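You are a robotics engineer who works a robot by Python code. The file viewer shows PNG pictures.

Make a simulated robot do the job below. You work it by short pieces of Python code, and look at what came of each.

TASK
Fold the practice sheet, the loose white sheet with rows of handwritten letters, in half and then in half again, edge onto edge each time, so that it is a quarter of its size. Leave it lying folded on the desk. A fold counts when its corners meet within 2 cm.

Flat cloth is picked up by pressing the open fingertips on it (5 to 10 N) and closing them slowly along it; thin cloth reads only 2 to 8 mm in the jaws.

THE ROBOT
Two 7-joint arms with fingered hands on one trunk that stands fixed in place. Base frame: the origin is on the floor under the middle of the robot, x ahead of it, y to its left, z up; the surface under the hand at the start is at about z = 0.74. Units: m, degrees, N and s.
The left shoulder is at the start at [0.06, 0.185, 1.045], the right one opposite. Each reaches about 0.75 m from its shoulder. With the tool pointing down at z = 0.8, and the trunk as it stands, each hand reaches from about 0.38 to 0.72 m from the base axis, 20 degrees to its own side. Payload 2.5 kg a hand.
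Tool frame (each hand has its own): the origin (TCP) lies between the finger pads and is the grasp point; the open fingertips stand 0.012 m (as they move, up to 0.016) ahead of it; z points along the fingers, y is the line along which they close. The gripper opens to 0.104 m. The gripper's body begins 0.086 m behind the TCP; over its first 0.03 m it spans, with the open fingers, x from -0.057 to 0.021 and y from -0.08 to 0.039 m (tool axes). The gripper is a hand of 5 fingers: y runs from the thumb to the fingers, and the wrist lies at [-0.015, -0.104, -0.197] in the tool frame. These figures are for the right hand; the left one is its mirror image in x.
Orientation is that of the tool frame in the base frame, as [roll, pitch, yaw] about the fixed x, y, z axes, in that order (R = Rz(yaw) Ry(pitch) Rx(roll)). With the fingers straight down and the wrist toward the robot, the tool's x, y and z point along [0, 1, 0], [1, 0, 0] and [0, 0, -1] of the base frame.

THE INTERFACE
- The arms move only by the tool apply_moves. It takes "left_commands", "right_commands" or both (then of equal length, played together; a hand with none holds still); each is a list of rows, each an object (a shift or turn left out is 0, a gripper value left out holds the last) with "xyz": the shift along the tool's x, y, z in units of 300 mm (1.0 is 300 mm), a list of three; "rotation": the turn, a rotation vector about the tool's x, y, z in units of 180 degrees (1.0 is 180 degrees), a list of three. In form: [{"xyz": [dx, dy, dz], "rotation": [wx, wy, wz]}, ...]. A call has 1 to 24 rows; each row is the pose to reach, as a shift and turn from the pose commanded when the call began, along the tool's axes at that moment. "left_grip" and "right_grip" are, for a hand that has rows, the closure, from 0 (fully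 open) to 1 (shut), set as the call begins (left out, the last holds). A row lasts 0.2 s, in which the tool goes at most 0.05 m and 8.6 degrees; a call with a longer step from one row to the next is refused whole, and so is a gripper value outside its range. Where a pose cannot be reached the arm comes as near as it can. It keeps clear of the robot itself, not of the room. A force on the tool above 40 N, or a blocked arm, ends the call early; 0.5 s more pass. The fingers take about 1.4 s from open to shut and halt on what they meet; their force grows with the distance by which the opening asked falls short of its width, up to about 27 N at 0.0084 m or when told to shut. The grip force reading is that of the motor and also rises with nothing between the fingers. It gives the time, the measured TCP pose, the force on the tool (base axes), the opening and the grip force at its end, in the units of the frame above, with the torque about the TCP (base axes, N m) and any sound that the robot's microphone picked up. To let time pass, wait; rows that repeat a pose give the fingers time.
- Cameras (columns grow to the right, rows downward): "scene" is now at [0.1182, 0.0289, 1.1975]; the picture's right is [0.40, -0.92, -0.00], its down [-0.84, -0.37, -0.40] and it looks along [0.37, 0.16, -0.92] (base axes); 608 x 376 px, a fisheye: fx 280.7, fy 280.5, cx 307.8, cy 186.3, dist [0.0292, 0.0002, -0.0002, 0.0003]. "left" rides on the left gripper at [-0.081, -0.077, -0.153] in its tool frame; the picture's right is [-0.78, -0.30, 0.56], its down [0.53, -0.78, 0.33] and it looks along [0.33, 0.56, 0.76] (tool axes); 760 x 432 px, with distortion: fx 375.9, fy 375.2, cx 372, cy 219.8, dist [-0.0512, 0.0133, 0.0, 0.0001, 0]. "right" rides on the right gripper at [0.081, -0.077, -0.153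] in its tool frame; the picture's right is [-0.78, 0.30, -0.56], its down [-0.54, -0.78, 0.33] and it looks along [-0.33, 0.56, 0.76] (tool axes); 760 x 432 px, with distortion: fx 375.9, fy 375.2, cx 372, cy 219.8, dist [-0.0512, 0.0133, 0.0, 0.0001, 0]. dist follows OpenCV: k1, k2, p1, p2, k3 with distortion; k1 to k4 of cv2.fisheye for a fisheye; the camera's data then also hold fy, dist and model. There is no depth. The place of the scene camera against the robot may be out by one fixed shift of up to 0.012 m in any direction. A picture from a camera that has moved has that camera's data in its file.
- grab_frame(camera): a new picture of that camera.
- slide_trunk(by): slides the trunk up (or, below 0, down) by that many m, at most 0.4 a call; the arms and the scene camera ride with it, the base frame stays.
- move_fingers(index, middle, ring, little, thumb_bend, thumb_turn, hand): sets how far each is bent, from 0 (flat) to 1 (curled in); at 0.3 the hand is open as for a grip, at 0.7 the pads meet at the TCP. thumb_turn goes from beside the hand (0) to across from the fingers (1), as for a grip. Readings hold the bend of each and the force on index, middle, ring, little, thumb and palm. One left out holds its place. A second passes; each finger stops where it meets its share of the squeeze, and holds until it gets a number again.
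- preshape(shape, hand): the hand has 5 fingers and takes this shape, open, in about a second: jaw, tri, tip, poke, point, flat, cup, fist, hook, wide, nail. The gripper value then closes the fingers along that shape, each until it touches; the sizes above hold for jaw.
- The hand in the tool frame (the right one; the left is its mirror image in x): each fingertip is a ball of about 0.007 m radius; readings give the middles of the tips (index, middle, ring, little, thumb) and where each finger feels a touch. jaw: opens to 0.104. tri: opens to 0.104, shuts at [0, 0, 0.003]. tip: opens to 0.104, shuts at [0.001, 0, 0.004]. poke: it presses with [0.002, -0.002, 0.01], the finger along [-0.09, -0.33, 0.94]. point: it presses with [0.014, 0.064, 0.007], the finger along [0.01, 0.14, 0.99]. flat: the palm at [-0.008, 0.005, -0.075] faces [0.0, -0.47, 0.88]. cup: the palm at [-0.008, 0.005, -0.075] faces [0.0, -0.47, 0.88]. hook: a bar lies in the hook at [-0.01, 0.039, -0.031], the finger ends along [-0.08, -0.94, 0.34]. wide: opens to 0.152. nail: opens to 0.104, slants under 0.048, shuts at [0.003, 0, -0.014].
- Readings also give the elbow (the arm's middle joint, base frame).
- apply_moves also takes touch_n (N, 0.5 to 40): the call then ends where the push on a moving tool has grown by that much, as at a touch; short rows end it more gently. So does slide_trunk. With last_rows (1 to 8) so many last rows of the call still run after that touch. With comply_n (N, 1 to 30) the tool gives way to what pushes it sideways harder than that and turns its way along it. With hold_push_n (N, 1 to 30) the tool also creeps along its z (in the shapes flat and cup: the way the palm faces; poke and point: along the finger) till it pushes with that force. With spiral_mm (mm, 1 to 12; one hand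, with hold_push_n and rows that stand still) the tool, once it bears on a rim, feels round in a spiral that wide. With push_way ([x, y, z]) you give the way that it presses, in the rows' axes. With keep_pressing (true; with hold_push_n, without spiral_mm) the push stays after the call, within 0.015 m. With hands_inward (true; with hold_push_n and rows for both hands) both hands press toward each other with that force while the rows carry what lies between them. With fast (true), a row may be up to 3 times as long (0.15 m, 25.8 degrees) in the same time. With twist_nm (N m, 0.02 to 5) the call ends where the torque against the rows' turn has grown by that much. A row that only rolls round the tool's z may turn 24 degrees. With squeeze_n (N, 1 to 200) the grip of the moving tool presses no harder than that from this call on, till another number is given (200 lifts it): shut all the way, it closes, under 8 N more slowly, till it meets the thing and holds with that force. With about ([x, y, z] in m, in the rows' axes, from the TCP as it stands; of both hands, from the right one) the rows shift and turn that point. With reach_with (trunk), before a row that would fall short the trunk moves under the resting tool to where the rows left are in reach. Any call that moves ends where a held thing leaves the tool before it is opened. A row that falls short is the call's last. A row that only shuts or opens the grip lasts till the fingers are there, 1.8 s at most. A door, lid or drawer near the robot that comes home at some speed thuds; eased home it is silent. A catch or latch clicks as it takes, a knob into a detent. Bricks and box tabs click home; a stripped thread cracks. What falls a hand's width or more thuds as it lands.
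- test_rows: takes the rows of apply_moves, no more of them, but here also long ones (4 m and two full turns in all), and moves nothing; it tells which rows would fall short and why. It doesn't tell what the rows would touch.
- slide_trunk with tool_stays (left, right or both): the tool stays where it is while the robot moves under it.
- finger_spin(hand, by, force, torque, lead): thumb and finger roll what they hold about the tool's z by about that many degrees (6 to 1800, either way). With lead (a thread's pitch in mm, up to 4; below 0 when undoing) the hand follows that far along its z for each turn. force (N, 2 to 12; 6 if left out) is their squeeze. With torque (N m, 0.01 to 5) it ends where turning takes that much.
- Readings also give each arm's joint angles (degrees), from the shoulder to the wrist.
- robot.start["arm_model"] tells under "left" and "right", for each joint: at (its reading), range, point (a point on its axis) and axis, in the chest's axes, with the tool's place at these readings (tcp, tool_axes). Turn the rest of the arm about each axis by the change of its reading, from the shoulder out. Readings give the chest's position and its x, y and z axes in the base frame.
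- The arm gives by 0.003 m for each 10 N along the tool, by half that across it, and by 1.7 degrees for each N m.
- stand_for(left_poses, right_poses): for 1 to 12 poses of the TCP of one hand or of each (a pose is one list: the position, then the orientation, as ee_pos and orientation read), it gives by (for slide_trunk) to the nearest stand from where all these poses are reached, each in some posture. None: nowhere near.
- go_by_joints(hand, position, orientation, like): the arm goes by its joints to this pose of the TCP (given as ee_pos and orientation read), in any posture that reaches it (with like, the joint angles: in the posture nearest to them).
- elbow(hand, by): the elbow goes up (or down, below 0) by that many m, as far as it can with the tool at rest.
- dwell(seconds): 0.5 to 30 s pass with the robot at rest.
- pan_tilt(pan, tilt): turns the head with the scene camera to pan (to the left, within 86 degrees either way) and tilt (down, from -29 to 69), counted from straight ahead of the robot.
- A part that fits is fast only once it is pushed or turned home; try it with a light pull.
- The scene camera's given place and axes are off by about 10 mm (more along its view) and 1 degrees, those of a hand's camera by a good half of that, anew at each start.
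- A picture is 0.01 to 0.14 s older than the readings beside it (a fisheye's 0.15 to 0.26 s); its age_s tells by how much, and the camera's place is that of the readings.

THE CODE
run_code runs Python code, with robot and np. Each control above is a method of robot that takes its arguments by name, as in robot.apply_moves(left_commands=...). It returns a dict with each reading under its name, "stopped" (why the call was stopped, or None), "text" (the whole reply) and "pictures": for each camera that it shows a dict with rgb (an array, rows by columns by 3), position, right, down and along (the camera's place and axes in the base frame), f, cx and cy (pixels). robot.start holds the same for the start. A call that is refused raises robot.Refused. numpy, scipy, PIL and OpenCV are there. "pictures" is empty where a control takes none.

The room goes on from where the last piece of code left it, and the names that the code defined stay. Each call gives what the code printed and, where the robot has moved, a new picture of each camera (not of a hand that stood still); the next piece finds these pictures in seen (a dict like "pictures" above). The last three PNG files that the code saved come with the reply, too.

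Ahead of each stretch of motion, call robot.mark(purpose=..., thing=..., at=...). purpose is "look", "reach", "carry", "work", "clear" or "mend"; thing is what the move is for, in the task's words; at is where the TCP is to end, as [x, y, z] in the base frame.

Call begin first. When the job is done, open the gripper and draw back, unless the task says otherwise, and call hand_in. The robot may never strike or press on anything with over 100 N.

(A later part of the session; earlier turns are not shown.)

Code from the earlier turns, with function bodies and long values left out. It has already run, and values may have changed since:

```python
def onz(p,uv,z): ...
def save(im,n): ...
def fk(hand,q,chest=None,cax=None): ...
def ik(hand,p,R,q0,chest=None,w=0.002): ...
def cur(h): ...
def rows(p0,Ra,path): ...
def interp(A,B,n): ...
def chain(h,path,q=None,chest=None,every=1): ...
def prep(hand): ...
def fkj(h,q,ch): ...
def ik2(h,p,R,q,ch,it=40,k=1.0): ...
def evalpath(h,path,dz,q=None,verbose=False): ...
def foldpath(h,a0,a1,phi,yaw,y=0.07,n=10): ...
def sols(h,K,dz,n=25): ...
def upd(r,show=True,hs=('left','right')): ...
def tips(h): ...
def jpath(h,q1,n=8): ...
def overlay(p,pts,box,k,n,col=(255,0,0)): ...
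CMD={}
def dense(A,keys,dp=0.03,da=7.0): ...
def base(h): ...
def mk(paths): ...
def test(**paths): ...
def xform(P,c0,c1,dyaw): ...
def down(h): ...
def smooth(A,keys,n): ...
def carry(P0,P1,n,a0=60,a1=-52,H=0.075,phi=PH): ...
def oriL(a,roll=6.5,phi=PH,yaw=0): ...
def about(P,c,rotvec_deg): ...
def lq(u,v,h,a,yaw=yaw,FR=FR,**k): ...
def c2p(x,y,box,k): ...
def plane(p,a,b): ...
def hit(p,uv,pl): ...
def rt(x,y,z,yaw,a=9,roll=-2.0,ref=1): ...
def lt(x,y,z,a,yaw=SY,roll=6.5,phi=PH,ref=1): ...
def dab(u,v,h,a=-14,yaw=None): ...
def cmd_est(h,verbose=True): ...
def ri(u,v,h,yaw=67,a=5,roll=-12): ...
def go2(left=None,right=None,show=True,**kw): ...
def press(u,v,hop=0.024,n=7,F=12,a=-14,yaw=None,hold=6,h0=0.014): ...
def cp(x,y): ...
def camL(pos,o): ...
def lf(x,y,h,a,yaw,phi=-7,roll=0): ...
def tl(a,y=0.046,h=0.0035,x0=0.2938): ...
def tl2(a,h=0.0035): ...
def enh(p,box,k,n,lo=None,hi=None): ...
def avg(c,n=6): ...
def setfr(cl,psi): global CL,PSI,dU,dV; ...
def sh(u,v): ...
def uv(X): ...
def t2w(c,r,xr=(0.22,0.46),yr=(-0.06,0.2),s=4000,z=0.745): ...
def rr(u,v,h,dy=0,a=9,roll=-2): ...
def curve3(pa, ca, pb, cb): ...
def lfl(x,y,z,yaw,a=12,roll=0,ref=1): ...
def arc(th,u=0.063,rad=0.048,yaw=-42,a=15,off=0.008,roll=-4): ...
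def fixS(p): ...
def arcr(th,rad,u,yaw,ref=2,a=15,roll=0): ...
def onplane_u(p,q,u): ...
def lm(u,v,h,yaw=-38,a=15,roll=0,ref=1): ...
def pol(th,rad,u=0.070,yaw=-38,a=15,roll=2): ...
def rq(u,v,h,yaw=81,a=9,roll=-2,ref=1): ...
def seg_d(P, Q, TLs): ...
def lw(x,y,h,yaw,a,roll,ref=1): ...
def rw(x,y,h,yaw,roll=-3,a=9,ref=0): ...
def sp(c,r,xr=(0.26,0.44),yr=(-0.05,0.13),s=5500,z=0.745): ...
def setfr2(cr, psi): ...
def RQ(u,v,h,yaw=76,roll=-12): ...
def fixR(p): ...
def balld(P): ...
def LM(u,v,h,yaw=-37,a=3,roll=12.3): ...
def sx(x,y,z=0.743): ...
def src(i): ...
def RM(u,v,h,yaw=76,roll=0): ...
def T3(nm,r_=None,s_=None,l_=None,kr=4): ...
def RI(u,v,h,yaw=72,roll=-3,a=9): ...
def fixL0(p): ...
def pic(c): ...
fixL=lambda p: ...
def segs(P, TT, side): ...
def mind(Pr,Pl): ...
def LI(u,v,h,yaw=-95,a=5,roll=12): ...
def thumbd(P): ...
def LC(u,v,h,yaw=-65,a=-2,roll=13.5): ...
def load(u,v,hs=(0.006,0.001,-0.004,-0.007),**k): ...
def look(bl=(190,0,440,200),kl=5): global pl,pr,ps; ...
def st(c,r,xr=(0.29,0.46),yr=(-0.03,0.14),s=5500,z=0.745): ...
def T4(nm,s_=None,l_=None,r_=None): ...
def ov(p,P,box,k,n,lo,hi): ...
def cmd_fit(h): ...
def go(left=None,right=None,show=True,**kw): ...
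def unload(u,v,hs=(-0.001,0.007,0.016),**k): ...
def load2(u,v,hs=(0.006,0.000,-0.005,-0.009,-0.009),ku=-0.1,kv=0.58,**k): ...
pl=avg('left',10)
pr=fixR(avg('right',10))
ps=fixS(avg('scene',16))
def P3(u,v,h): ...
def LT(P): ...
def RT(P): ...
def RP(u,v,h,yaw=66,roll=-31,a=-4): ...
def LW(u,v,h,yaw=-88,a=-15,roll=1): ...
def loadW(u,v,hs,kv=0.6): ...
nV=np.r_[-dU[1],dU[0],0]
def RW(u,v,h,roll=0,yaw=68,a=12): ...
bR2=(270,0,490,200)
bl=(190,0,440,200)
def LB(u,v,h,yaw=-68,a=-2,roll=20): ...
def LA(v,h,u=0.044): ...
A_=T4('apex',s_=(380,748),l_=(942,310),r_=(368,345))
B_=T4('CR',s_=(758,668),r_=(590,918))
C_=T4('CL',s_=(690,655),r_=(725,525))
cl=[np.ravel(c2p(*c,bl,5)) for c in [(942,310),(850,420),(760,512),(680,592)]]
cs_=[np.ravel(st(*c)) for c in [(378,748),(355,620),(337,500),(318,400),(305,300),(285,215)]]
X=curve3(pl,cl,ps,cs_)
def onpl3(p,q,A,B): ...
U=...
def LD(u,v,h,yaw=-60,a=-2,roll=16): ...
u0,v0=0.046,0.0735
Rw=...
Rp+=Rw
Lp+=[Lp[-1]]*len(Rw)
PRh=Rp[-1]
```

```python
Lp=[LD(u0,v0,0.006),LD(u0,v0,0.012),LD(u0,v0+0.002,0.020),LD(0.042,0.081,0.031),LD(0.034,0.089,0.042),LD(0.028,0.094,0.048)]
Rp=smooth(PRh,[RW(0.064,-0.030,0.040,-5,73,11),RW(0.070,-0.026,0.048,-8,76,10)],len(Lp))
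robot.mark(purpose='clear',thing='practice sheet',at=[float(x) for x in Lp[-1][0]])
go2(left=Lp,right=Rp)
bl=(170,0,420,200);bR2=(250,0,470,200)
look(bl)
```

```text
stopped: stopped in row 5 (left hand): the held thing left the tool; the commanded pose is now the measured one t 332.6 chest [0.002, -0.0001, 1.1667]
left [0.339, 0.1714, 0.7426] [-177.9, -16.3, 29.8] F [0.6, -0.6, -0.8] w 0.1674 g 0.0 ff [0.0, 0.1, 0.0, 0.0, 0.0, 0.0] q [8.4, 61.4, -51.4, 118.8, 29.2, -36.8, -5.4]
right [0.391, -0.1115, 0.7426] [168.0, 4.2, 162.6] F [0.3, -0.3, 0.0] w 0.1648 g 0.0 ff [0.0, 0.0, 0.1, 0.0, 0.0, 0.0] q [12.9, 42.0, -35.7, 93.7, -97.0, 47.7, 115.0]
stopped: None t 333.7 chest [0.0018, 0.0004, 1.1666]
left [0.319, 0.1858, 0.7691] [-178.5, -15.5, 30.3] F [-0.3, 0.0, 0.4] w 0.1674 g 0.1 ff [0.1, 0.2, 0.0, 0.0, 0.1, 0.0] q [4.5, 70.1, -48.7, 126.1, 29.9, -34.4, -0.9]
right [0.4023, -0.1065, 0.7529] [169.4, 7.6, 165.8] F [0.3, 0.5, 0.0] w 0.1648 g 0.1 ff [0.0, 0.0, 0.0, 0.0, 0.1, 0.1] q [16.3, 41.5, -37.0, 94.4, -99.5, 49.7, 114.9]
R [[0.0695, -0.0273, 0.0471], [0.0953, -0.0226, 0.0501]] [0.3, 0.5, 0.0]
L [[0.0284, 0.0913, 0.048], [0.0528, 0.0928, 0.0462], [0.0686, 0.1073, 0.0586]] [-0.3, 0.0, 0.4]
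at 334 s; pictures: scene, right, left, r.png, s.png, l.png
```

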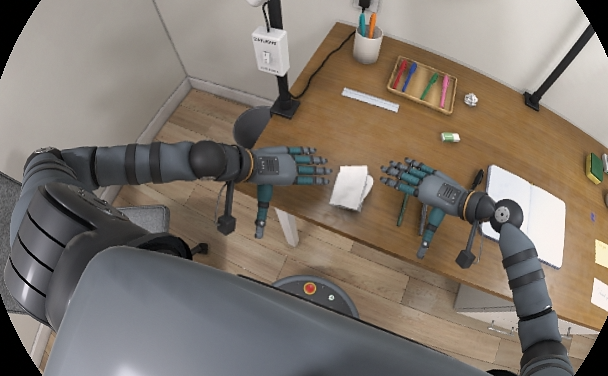

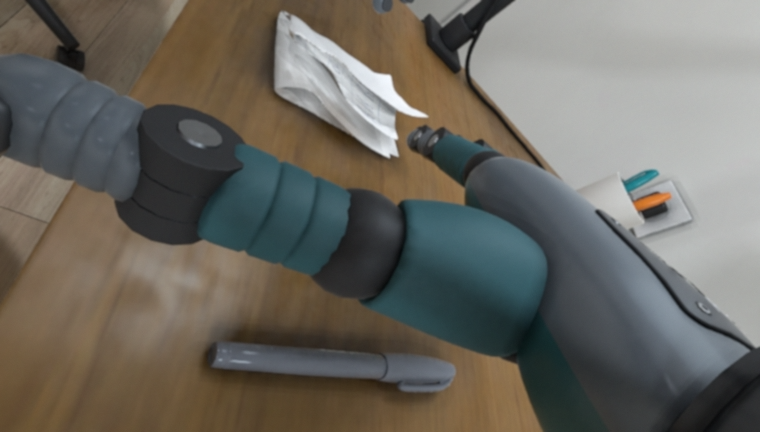

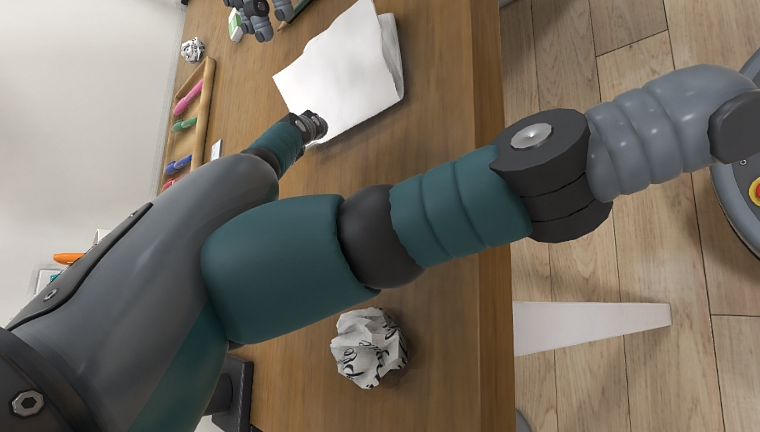

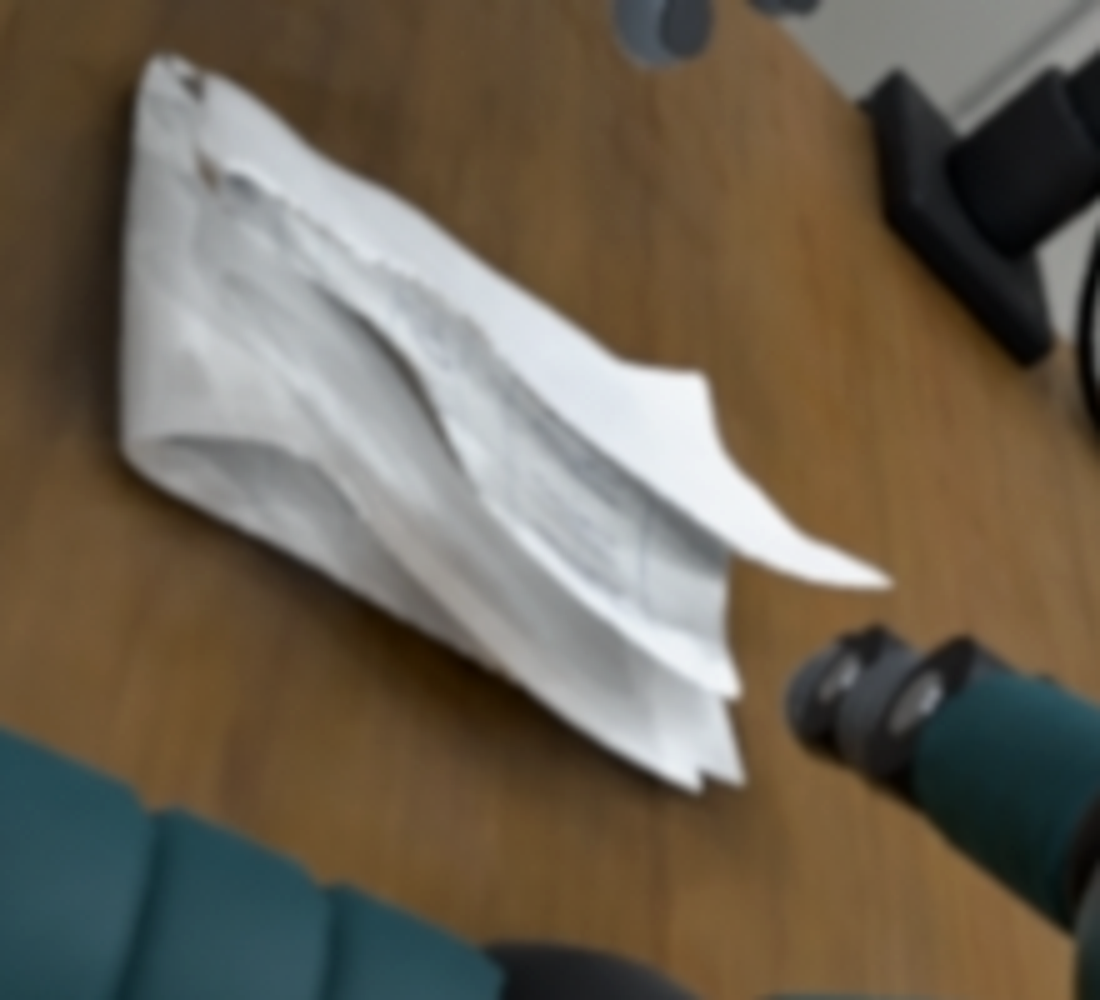

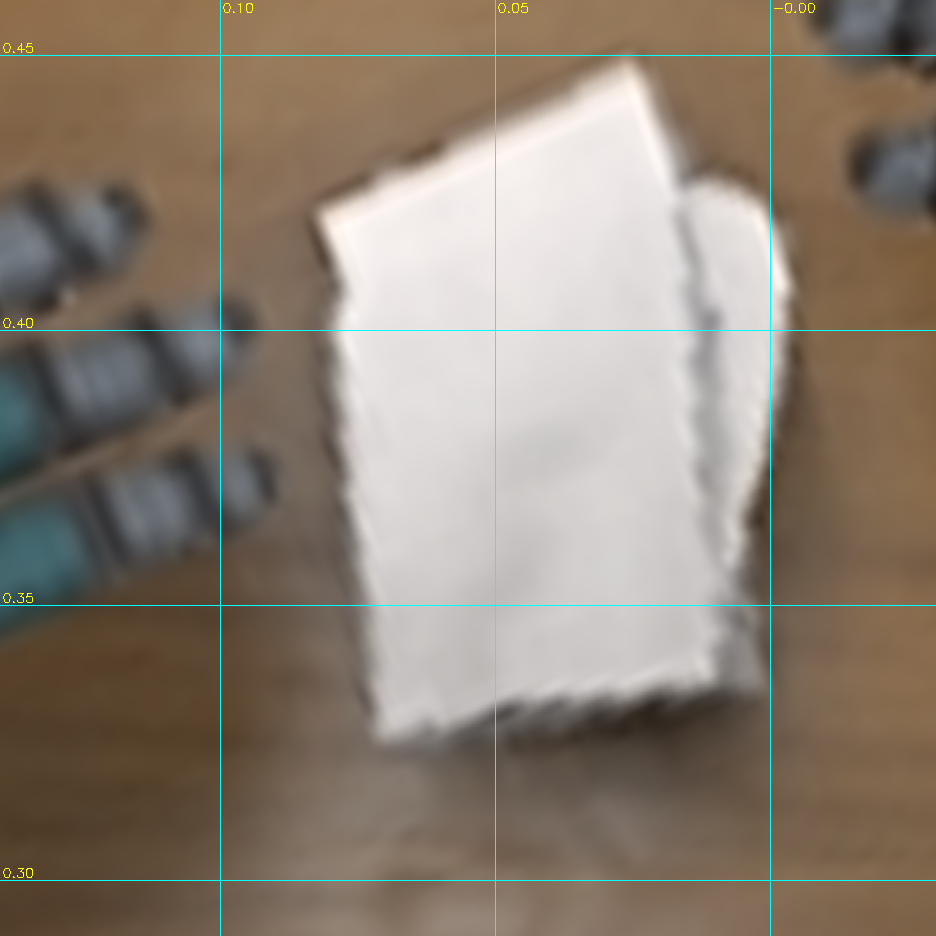

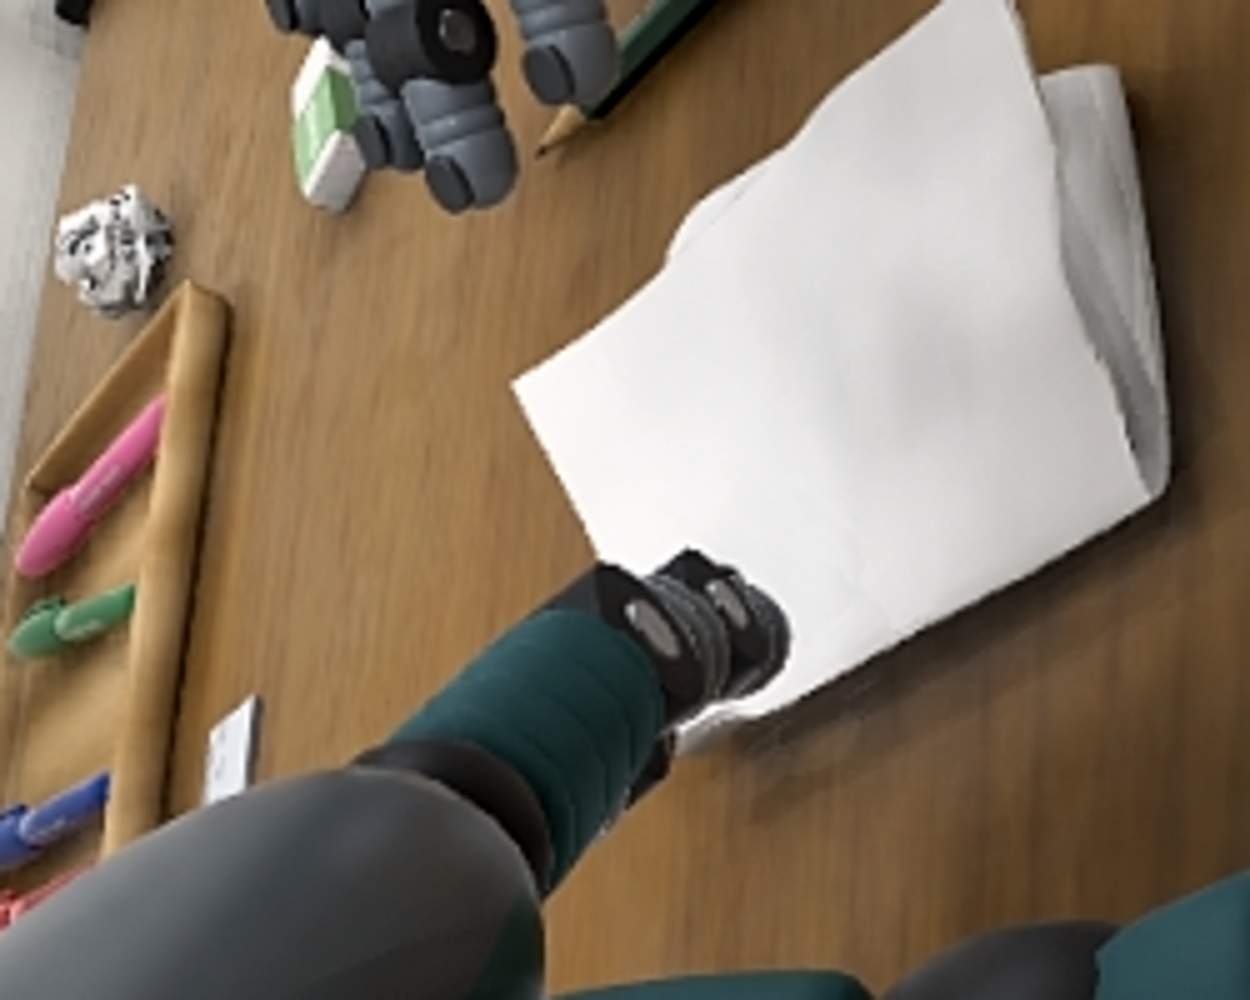

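```python
T4('LL',s_=(632,58),l_=(512,383),r_=(893,582))
T4('far fold',s_=(316,212),r_=(703,373))
T4('CL',s_=(712,675),r_=(220,182))
T4('CR',s_=(765,692),l_=(1113,66),r_=(125,450))
T4('apex',s_=(378,738),l_=(1160,495),r_=(160,55))
T4('UL',s_=(705,178),r_=(738,697))
for nm,c in [('UL',(738,697)),('LR',(745,783)),('UR',(700,793))]:
    print(nm,[np.round(uv(onz(pr,c2p(*c,bR2,5),0.74+h))[0],4).tolist() for h in (0.005,0.009,0.013,0.017,0.021)])
enh(pr,(355,60,445,170),10,'r.png',60,255)
prA=pr
```

```text
LL [0.0944 0.0147 0.0452] [array([ 0.6, -0.6]), array([1.6, 0.3]), array([-0.7, -1.8])]
far fold [0.0863 0.0719 0.0233] [array([ 0.4, -0.6]), array([-2. , -0.9])]
CL [-0.008   0.0131  0.0328] [array([-0.,  0.]), array([-0., -0.])]
CR [-0.0006  0.0012  0.0064] [array([ 0.5, -0.6]), array([ 3.8, -0.3]), array([ 1.9, -1.6])]
apex [-0.0038  0.0723  0.0101] [array([ 0.1, -0. ]), array([0.6, 0.2]), array([ 0.3, -0.3])]
UL [0.0847 0.003  0.0222] [array([ 0.4, -0.5]), array([-2. , -0.9])]
UL [[0.1109, 0.0302, 0.005], [0.1053, 0.024, 0.009], [0.0998, 0.0178, 0.013], [0.0942, 0.0116, 0.017], [0.0886, 0.0054, 0.021]]
LR [[0.1095, 0.0116, 0.005], [0.1039, 0.0059, 0.009], [0.0984, 0.0003, 0.013], [0.0929, -0.0054, 0.017], [0.0873, -0.0111, 0.021]]
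UR [[0.0979, 0.0033, 0.005], [0.0927, -0.0021, 0.009], [0.0875, -0.0075, 0.013], [0.0823, -0.013, 0.017], [0.0771, -0.0184, 0.021]]
at 334 s; pictures: r.png
```

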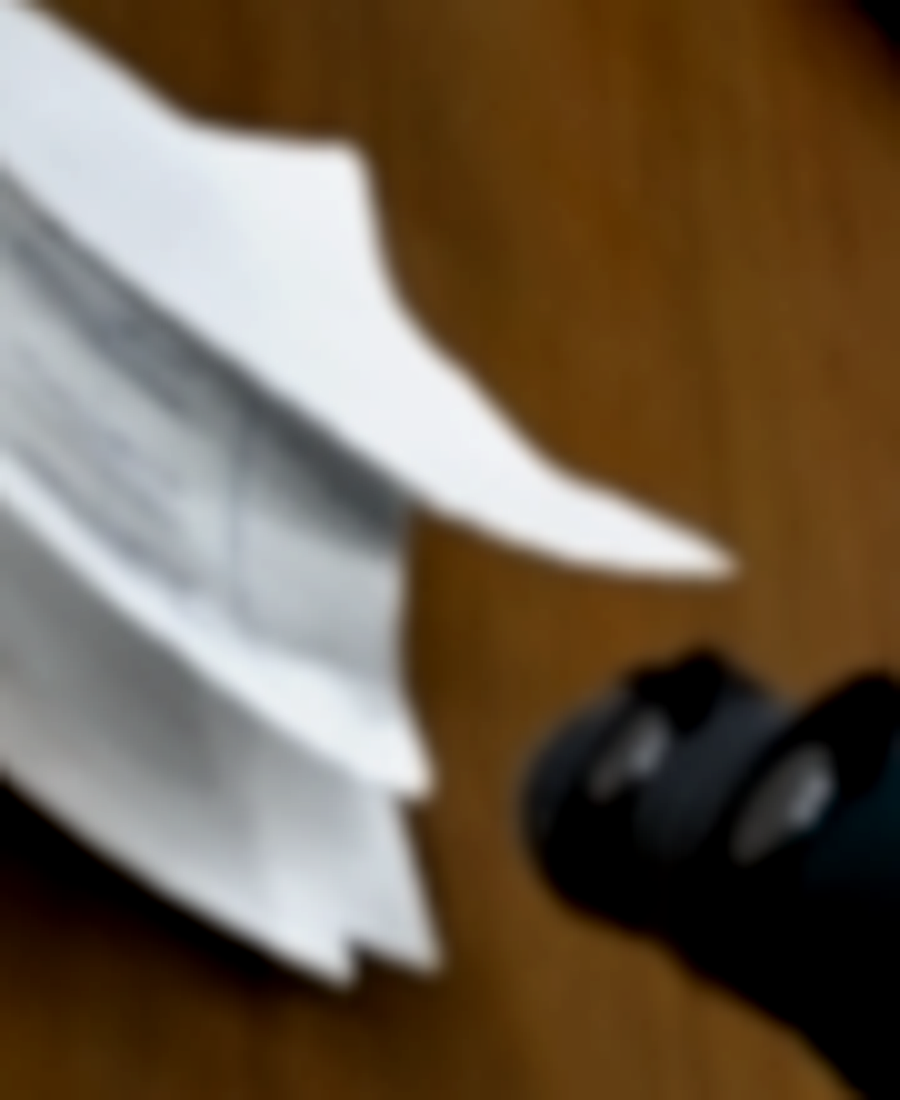

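```python
def slopes(U,ax=1,s=-1): return np.round(np.degrees(np.arctan2(np.diff(U[:,2]),s*np.diff(U[:,ax]))))
cr=[np.ravel(c2p(*c,bR2,5)) for c in [(703,373),(712,410),(722,448),(760,490),(800,530),(850,555),(890,580)]]
cs_=[np.ravel(st(*c)) for c in [(316,212),(380,180),(450,150),(520,118),(580,88),(632,58)]]
X=curve3(pr,cr,ps,cs_);U=uv(X[:,:3]);print('far edge');print(np.round(np.c_[U,X[:,3]],4),slopes(U))
cl=[np.ravel(c2p(*c,bl,5)) for c in [(940,2),(880,55),(820,105),(785,148),(740,198),(665,270),(600,325),(550,360),(512,383)]]
cr=[np.ravel(c2p(*c,bR2,5)) for c in [(225,172),(260,178),(320,228),(390,268),(450,305),(520,380),(600,450),(680,510),(730,550),(810,582),(893,584)]]
X=curve3(pl,cl,pr,cr);U=uv(X[:,:3]);print('open edge');print(np.round(np.c_[U,X[:,3]],4),slopes(U,0,1))
cl=[np.ravel(c2p(*c,bl,5)) for c in [(1155,497),(1050,558),(950,615),(850,670),(760,715),(720,705)]]
cs_=[np.ravel(st(*c)) for c in [(378,738),(362,620),(346,500),(336,380),(340,300),(316,212)]]
X=curve3(pl,cl,ps,cs_);print('fold');print(np.round(np.c_[uv(X[:,:3]),X[:,3]],4))
print('spine top (left cam)')
U=np.array([uv(onplane_u(pl,c2p(*c,bl,5),u))[0] for c,u in [((1150,497),-0.004),((1125,430),-0.0045),((1095,350),-0.005),((1062,265),-0.0055),((1055,160),-0.0065),((1035,75),-0.007),((1005,0),-0.008)]]);print(np.round(U,4),slopes(U))
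print('spine bottom (left cam)')
U=np.array([uv(onplane_u(pl,c2p(*c,bl,5),u))[0] for c,u in [((1155,497),-0.004),((1170,460),-0.0038),((1168,400),-0.0035),((1155,280),-0.0025),((1135,160),-0.0015),((1117,70),-0.0006)]]);print(np.round(U,4),slopes(U))
```

```text
far edge
[[0.0849 0.0671 0.026  0.0476]
 [0.0876 0.0617 0.0248 0.0003]
 [0.0899 0.0557 0.0239 0.0456]
 [0.0912 0.0431 0.0286 0.0074]
 [0.0925 0.0316 0.0334 0.028 ]
 [0.0928 0.0209 0.0405 0.0155]
 [0.0944 0.015  0.0439 3.7206]] [-13.  -9.  21.  22.  34.  30.]
open edge
[[0.0025 0.0095 0.0376 0.0459]
 [0.0132 0.0101 0.0386 0.0836]
 [0.0257 0.0088 0.0387 0.1379]
 [0.0351 0.0083 0.0377 0.1393]
 [0.0467 0.0081 0.0371 0.1704]
 [0.066  0.0077 0.0372 0.1407]
 [0.0809 0.0091 0.0393 0.1364]
 [0.0899 0.0116 0.0426 0.0465]
 [0.0957 0.0137 0.0452 4.1355]] [ 5.  1. -6. -3.  0.  8. 21. 24.]
fold
[[-0.0034  0.0725  0.011   0.046 ]
 [ 0.0138  0.0729  0.0123  0.0311]
 [ 0.0316  0.0731  0.0137  0.0972]
 [ 0.0515  0.0728  0.015   0.0174]
 [ 0.0735  0.0704  0.0148  0.0103]
 [ 0.074   0.0708  0.0215  0.0241]]
spine top (left cam)
[[-0.004   0.0736  0.0126]
 [-0.0045  0.0664  0.0168]
 [-0.005   0.0578  0.0216]
 [-0.0055  0.0488  0.0269]
 [-0.0065  0.0348  0.0281]
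 [-0.007   0.0243  0.0312]
 [-0.008   0.0172  0.0366]] [30. 29. 30.  5. 17. 37.]
spine bottom (left cam)
[[-0.004   0.0732  0.0118]
 [-0.0038  0.0663  0.0083]
 [-0.0035  0.0571  0.0075]
 [-0.0025  0.0382  0.0072]
 [-0.0015  0.019   0.0082]
 [-0.0006  0.0041  0.0095]] [-27.  -5.  -1.   3.   5.]
at 334 s; pictures: none, as the robot has not moved
```

```python
cr=[np.ravel(c2p(*c,bR2,5)) for c in [(290,250),(340,295),(400,350),(440,412),(470,480),(520,540),(600,610),(670,665),(735,697)]]
cs_=[np.ravel(st(*c)) for c in [(716,675),(728,600),(745,545),(765,460),(783,360),(793,285),(775,220),(740,190),(705,178)]]
X=curve3(pr,cr,ps,cs_);print('UL edge');print(np.round(np.c_[uv(X[:,:3]),X[:,3]],4))
print('UR edge')
for c in [(150,440),(220,438),(290,445),(330,470),(380,540),(440,610),(500,670),(600,740),(700,793)]:
    print([np.round(uv(hit(pr,c2p(*c,bR2,5),(nV,np.r_[sh(0.05,v),0.74])))[0],4).tolist() for v in (-0.003,0.002)])
print('LR edge')
for c in [(200,510),(300,560),(400,615),(500,675)]:
    print([np.round(uv(hit(pr,c2p(*c,bR2,5),(nV,np.r_[sh(0.05,v),0.74])))[0],4).tolist() for v in (-0.002,0.002)])
enh(pr,(265,0,365,140),8,'r.png',90,240)
```

```text
UL edge
[[ 0.0013  0.0098  0.033   0.0013]
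 [ 0.0078  0.0074  0.0336  0.0122]
 [ 0.0157  0.0041  0.0343  0.0011]
 [ 0.0232  0.0015  0.0324  0.09  ]
 [ 0.0309 -0.0009  0.0288  0.0508]
 [ 0.0398 -0.0036  0.0276  0.1656]
 [ 0.0526 -0.0072  0.0282  0.0498]
 [ 0.0654 -0.0081  0.0279  0.0214]
 [ 0.08   -0.0024  0.0255  3.7928]]
UR edge
[[-0.0012, -0.003, 0.0109], [0.0009, 0.002, 0.0072]]
[[0.0045, -0.003, 0.0162], [0.0068, 0.002, 0.0127]]
[[0.011, -0.003, 0.0205], [0.0135, 0.002, 0.0171]]
[[0.0166, -0.003, 0.0207], [0.0192, 0.002, 0.0173]]
[[0.0276, -0.003, 0.0163], [0.0305, 0.002, 0.0128]]
[[0.0405, -0.003, 0.0123], [0.0438, 0.002, 0.0087]]
[[0.0534, -0.003, 0.0094], [0.0571, 0.002, 0.0057]]
[[0.073, -0.003, 0.0083], [0.0772, 0.002, 0.0045]]
[[0.0919, -0.003, 0.0096], [0.0967, 0.002, 0.0059]]
LR edge
[[0.0093, -0.002, 0.0054], [0.0112, 0.002, 0.0024]]
[[0.0229, -0.002, 0.0068], [0.0251, 0.002, 0.0038]]
[[0.0379, -0.002, 0.0077], [0.0405, 0.002, 0.0047]]
[[0.0548, -0.002, 0.0079], [0.0577, 0.002, 0.005]]
at 334 s; pictures: r.png
```

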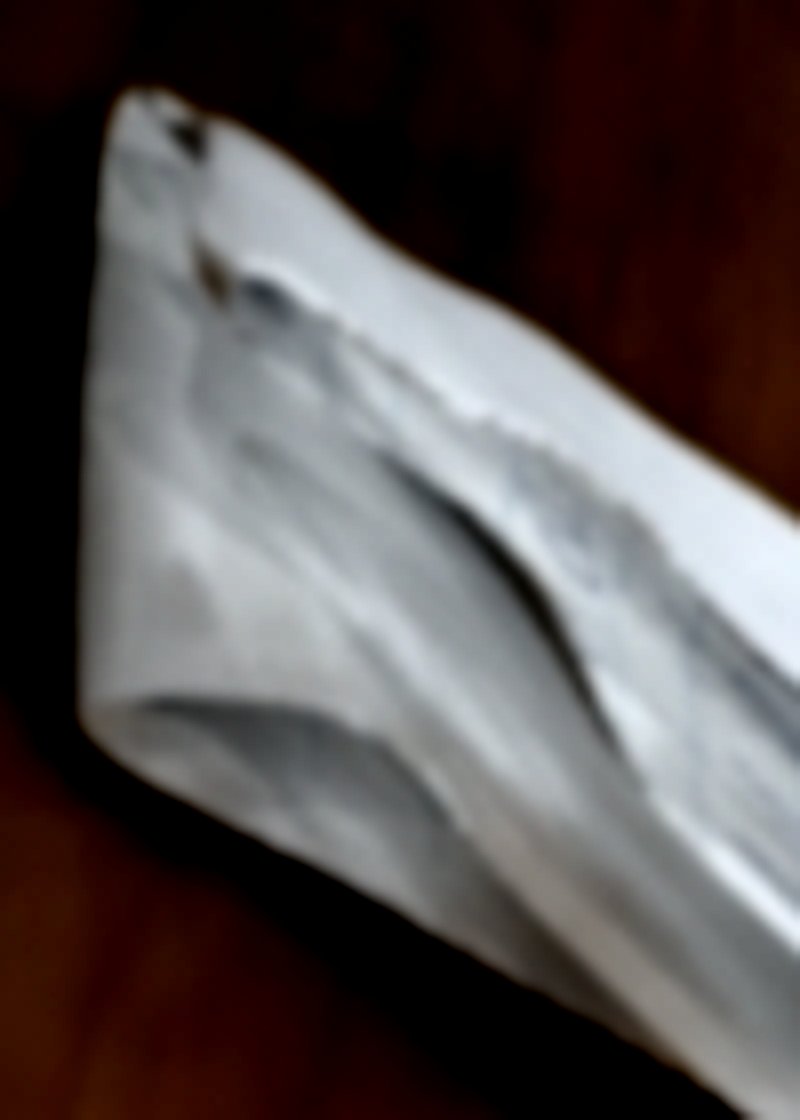

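```python
def RD(u,v,h,roll=-5,yaw=66,a=7): return RI(u-0.22*max(0,0.008-h),v-0.2*max(0,0.008-h),h,yaw,roll,a)
print(np.round(RT(RD(0.046,-0.001,0.008)),3))
ur,vr=0.046,-0.001
Rp=smooth(CMD['right'],[RD(0.052,-0.008,0.047,-6,70,8),RD(ur,vr,0.036)],5)+[RD(ur,vr,h) for h in (0.028,0.020,0.012,0.005,-0.001,-0.004)]
u0,v0=0.036,0.0195
Lp=[CMD['left']]*3+smooth(CMD['left'],[LD(0.033,0.055,0.058),LD(u0,v0+0.004,0.052)],8)
Ld=[LD(u0,v0+0.002,0.042),LD(u0,v0+0.001,0.032),LD(u0,v0,0.022),LD(u0,v0,0.013),LD(u0,v0,0.006),LD(u0,v0,0.000),LD(u0,v0,-0.005)]
Lp+=Ld;Rp+=[Rp[-1]]*len(Ld)
print(len(Lp),len(Rp),min(mind(r,l)[0] for r,l in zip(Rp,Lp)));print(test(left=Lp,right=Rp))
robot.mark(purpose='mend',thing='practice sheet',at=[float(x) for x in Lp[-1][0]])
go2(left=Lp,right=Rp);PLh=Lp[-1];PRh=Rp[-1]
bl=(220,0,470,200);bR2=(270,0,490,200)
look(bl)
```

```text
[[ 0.046 -0.001  0.008]
 [ 0.072 -0.001  0.008]
 [ 0.085 -0.02   0.014]
 [ 0.091 -0.049  0.026]
 [-0.113 -0.073  0.051]]
18 18 0.0268
every row is in reach
left fingertips at the last pose, as now bent (base frame): [[0.369, 0.029, 0.736], [0.393, 0.033, 0.735], [0.407, 0.048, 0.747], [0.411, 0.076, 0.766], [0.203, 0.093, 0.776]]
right fingertips at the last pose, as now bent (base frame): [[0.38, 0.0, 0.736], [0.405, 0.003, 0.738], [0.42, -0.014, 0.742], [0.43, -0.042, 0.755], [0.23, -0.089, 0.779]]
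None
stopped: None t 337.6 chest [0.0009, -0.0004, 1.1683]
left [0.3351, 0.1175, 0.7229] [179.7, -15.6, 30.5] F [-0.3, -0.9, 7.4] w 0.1688 g 0.1 ff [0.0, 0.1, 0.0, 0.0, 0.1, 0.1] q [7.2, 50.0, -53.3, 115.5, 20.1, -39.8, -2.6]
right [0.3581, -0.084, 0.7112] [170.8, 4.6, 155.9] F [-1.2, -1.2, 6.8] w 0.1662 g 0.0 ff [0.1, 0.0, 0.1, 0.1, 0.0, 0.0] q [5.9, 39.2, -39.3, 99.4, -117.2, 39.0, 133.0]
R [[0.0467, -0.0007, 0.0092], [0.0718, -0.0027, 0.0083]] [-1.2, -1.2, 6.8]
L [[0.0356, 0.0197, 0.0077], [0.0614, 0.0207, 0.0071], [0.076, 0.0382, 0.0155]] [-0.3, -0.9, 7.4]
at 338 s; pictures: scene, right, left, r.png, s.png, l.png
```

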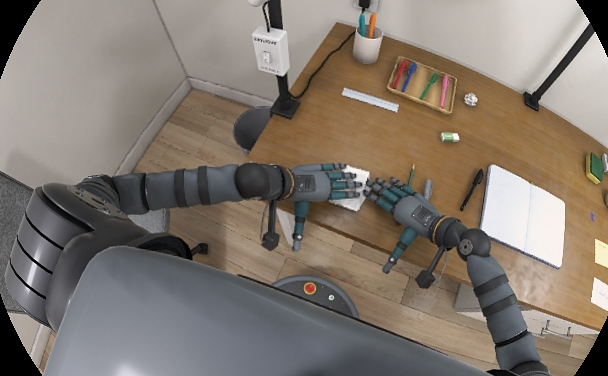

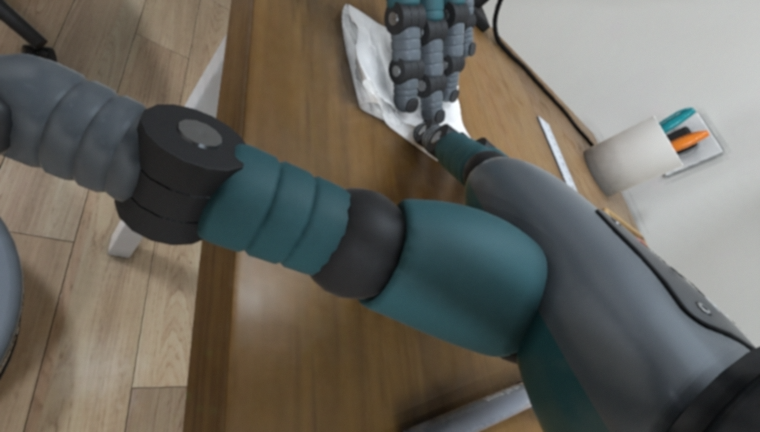

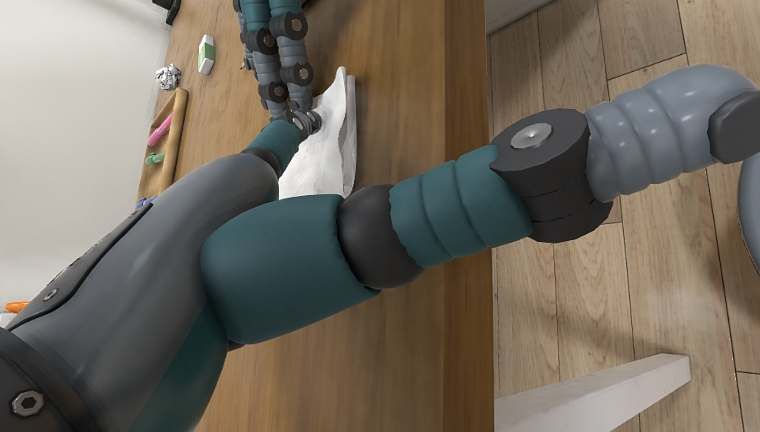

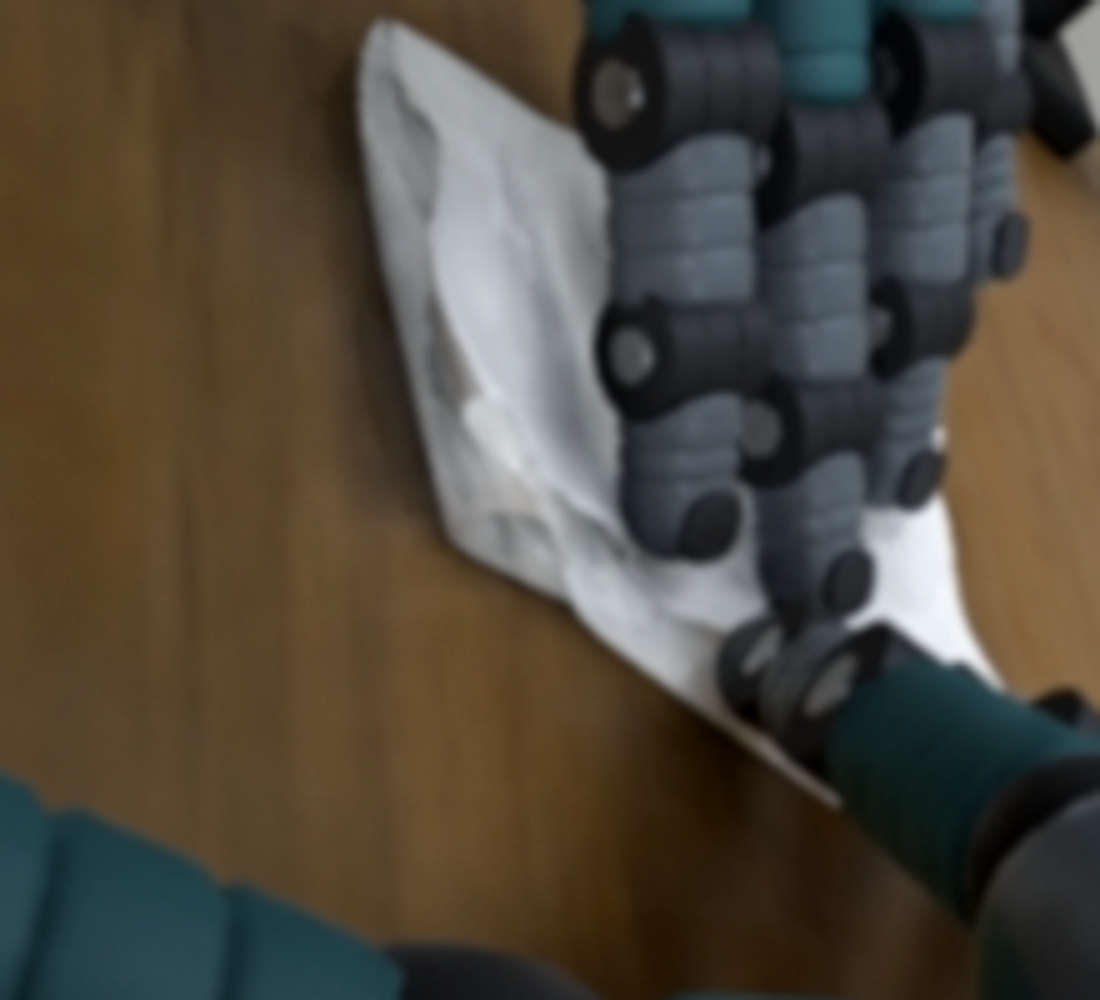

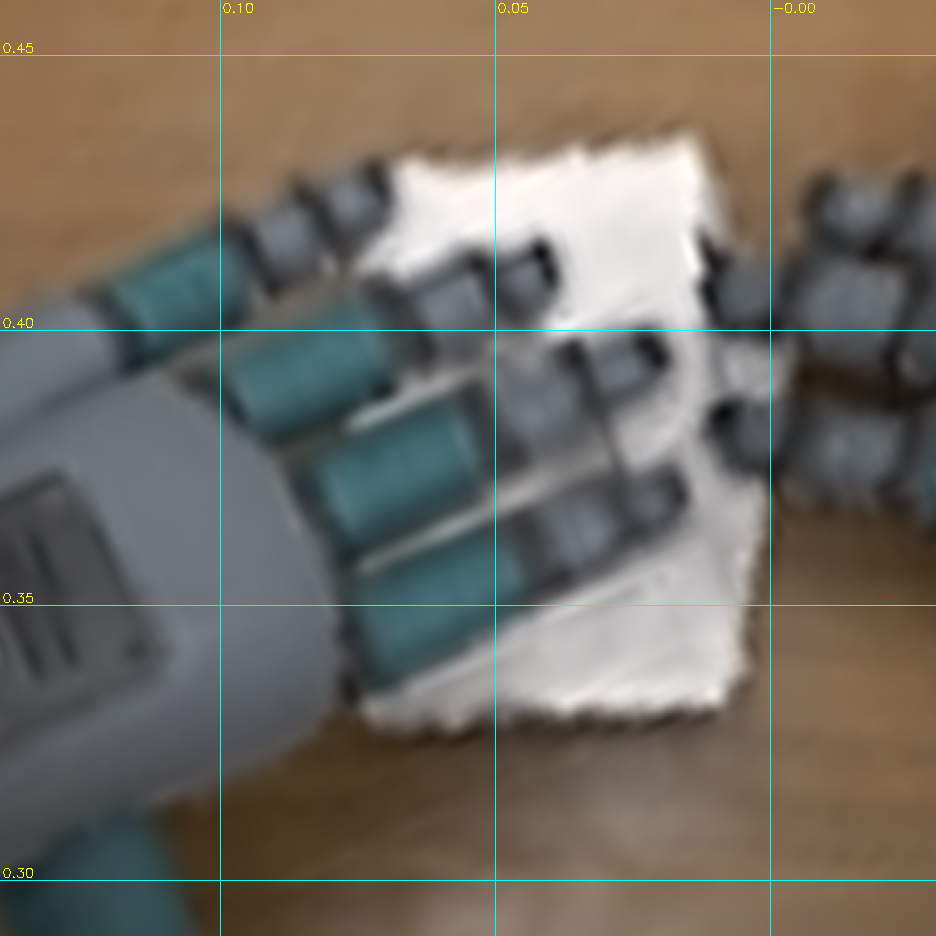

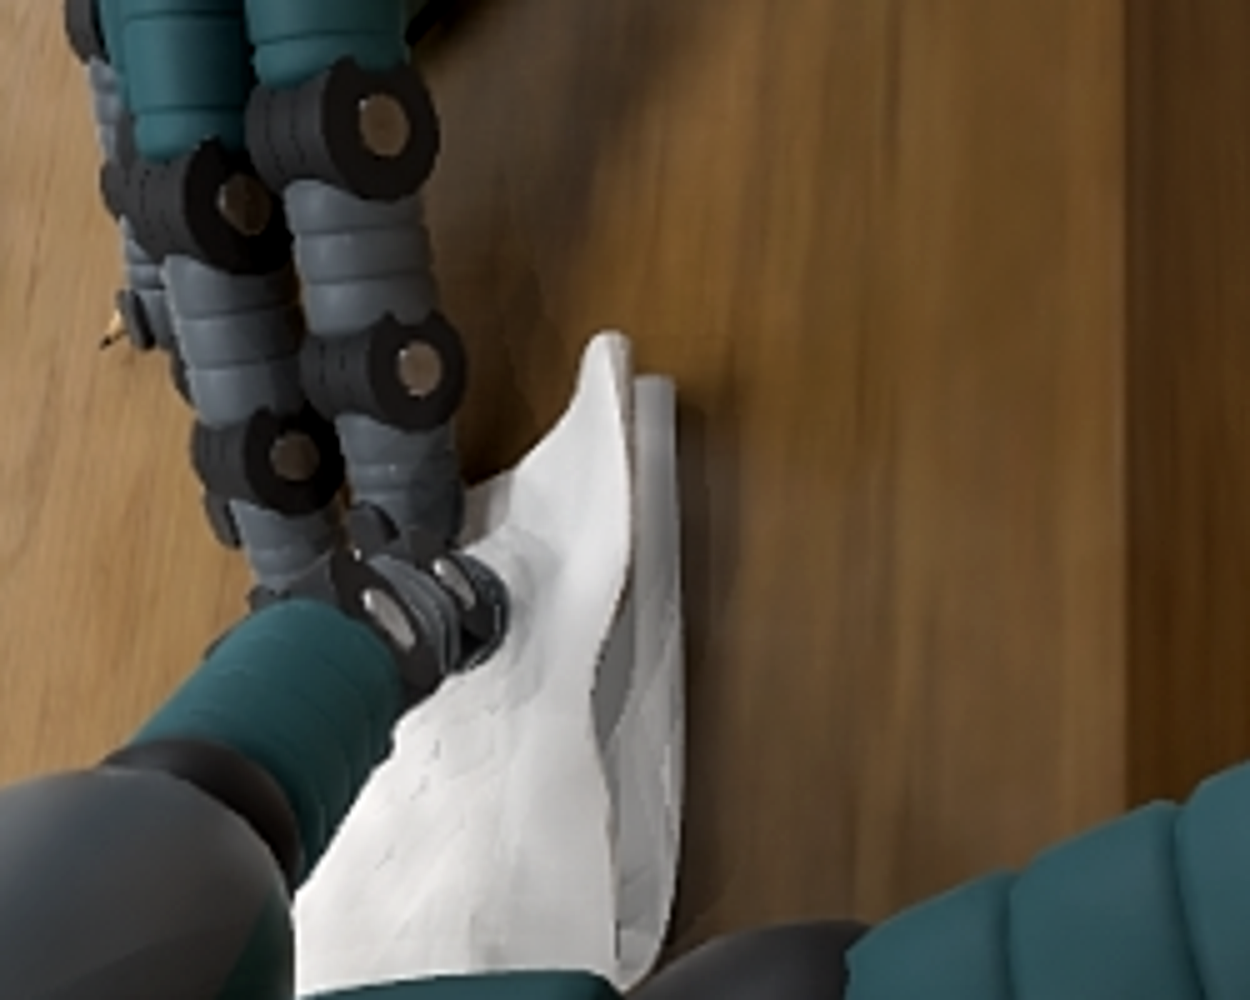

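```python
look(bl)
```

```text
R [[0.0467, -0.0007, 0.0092], [0.0718, -0.0027, 0.0083]] [-1.2, -1.2, 6.8]
L [[0.0356, 0.0197, 0.0077], [0.0614, 0.0207, 0.0071], [0.076, 0.0382, 0.0155]] [-0.3, -0.9, 7.4]
at 338 s; pictures: r.png, s.png, l.png
```

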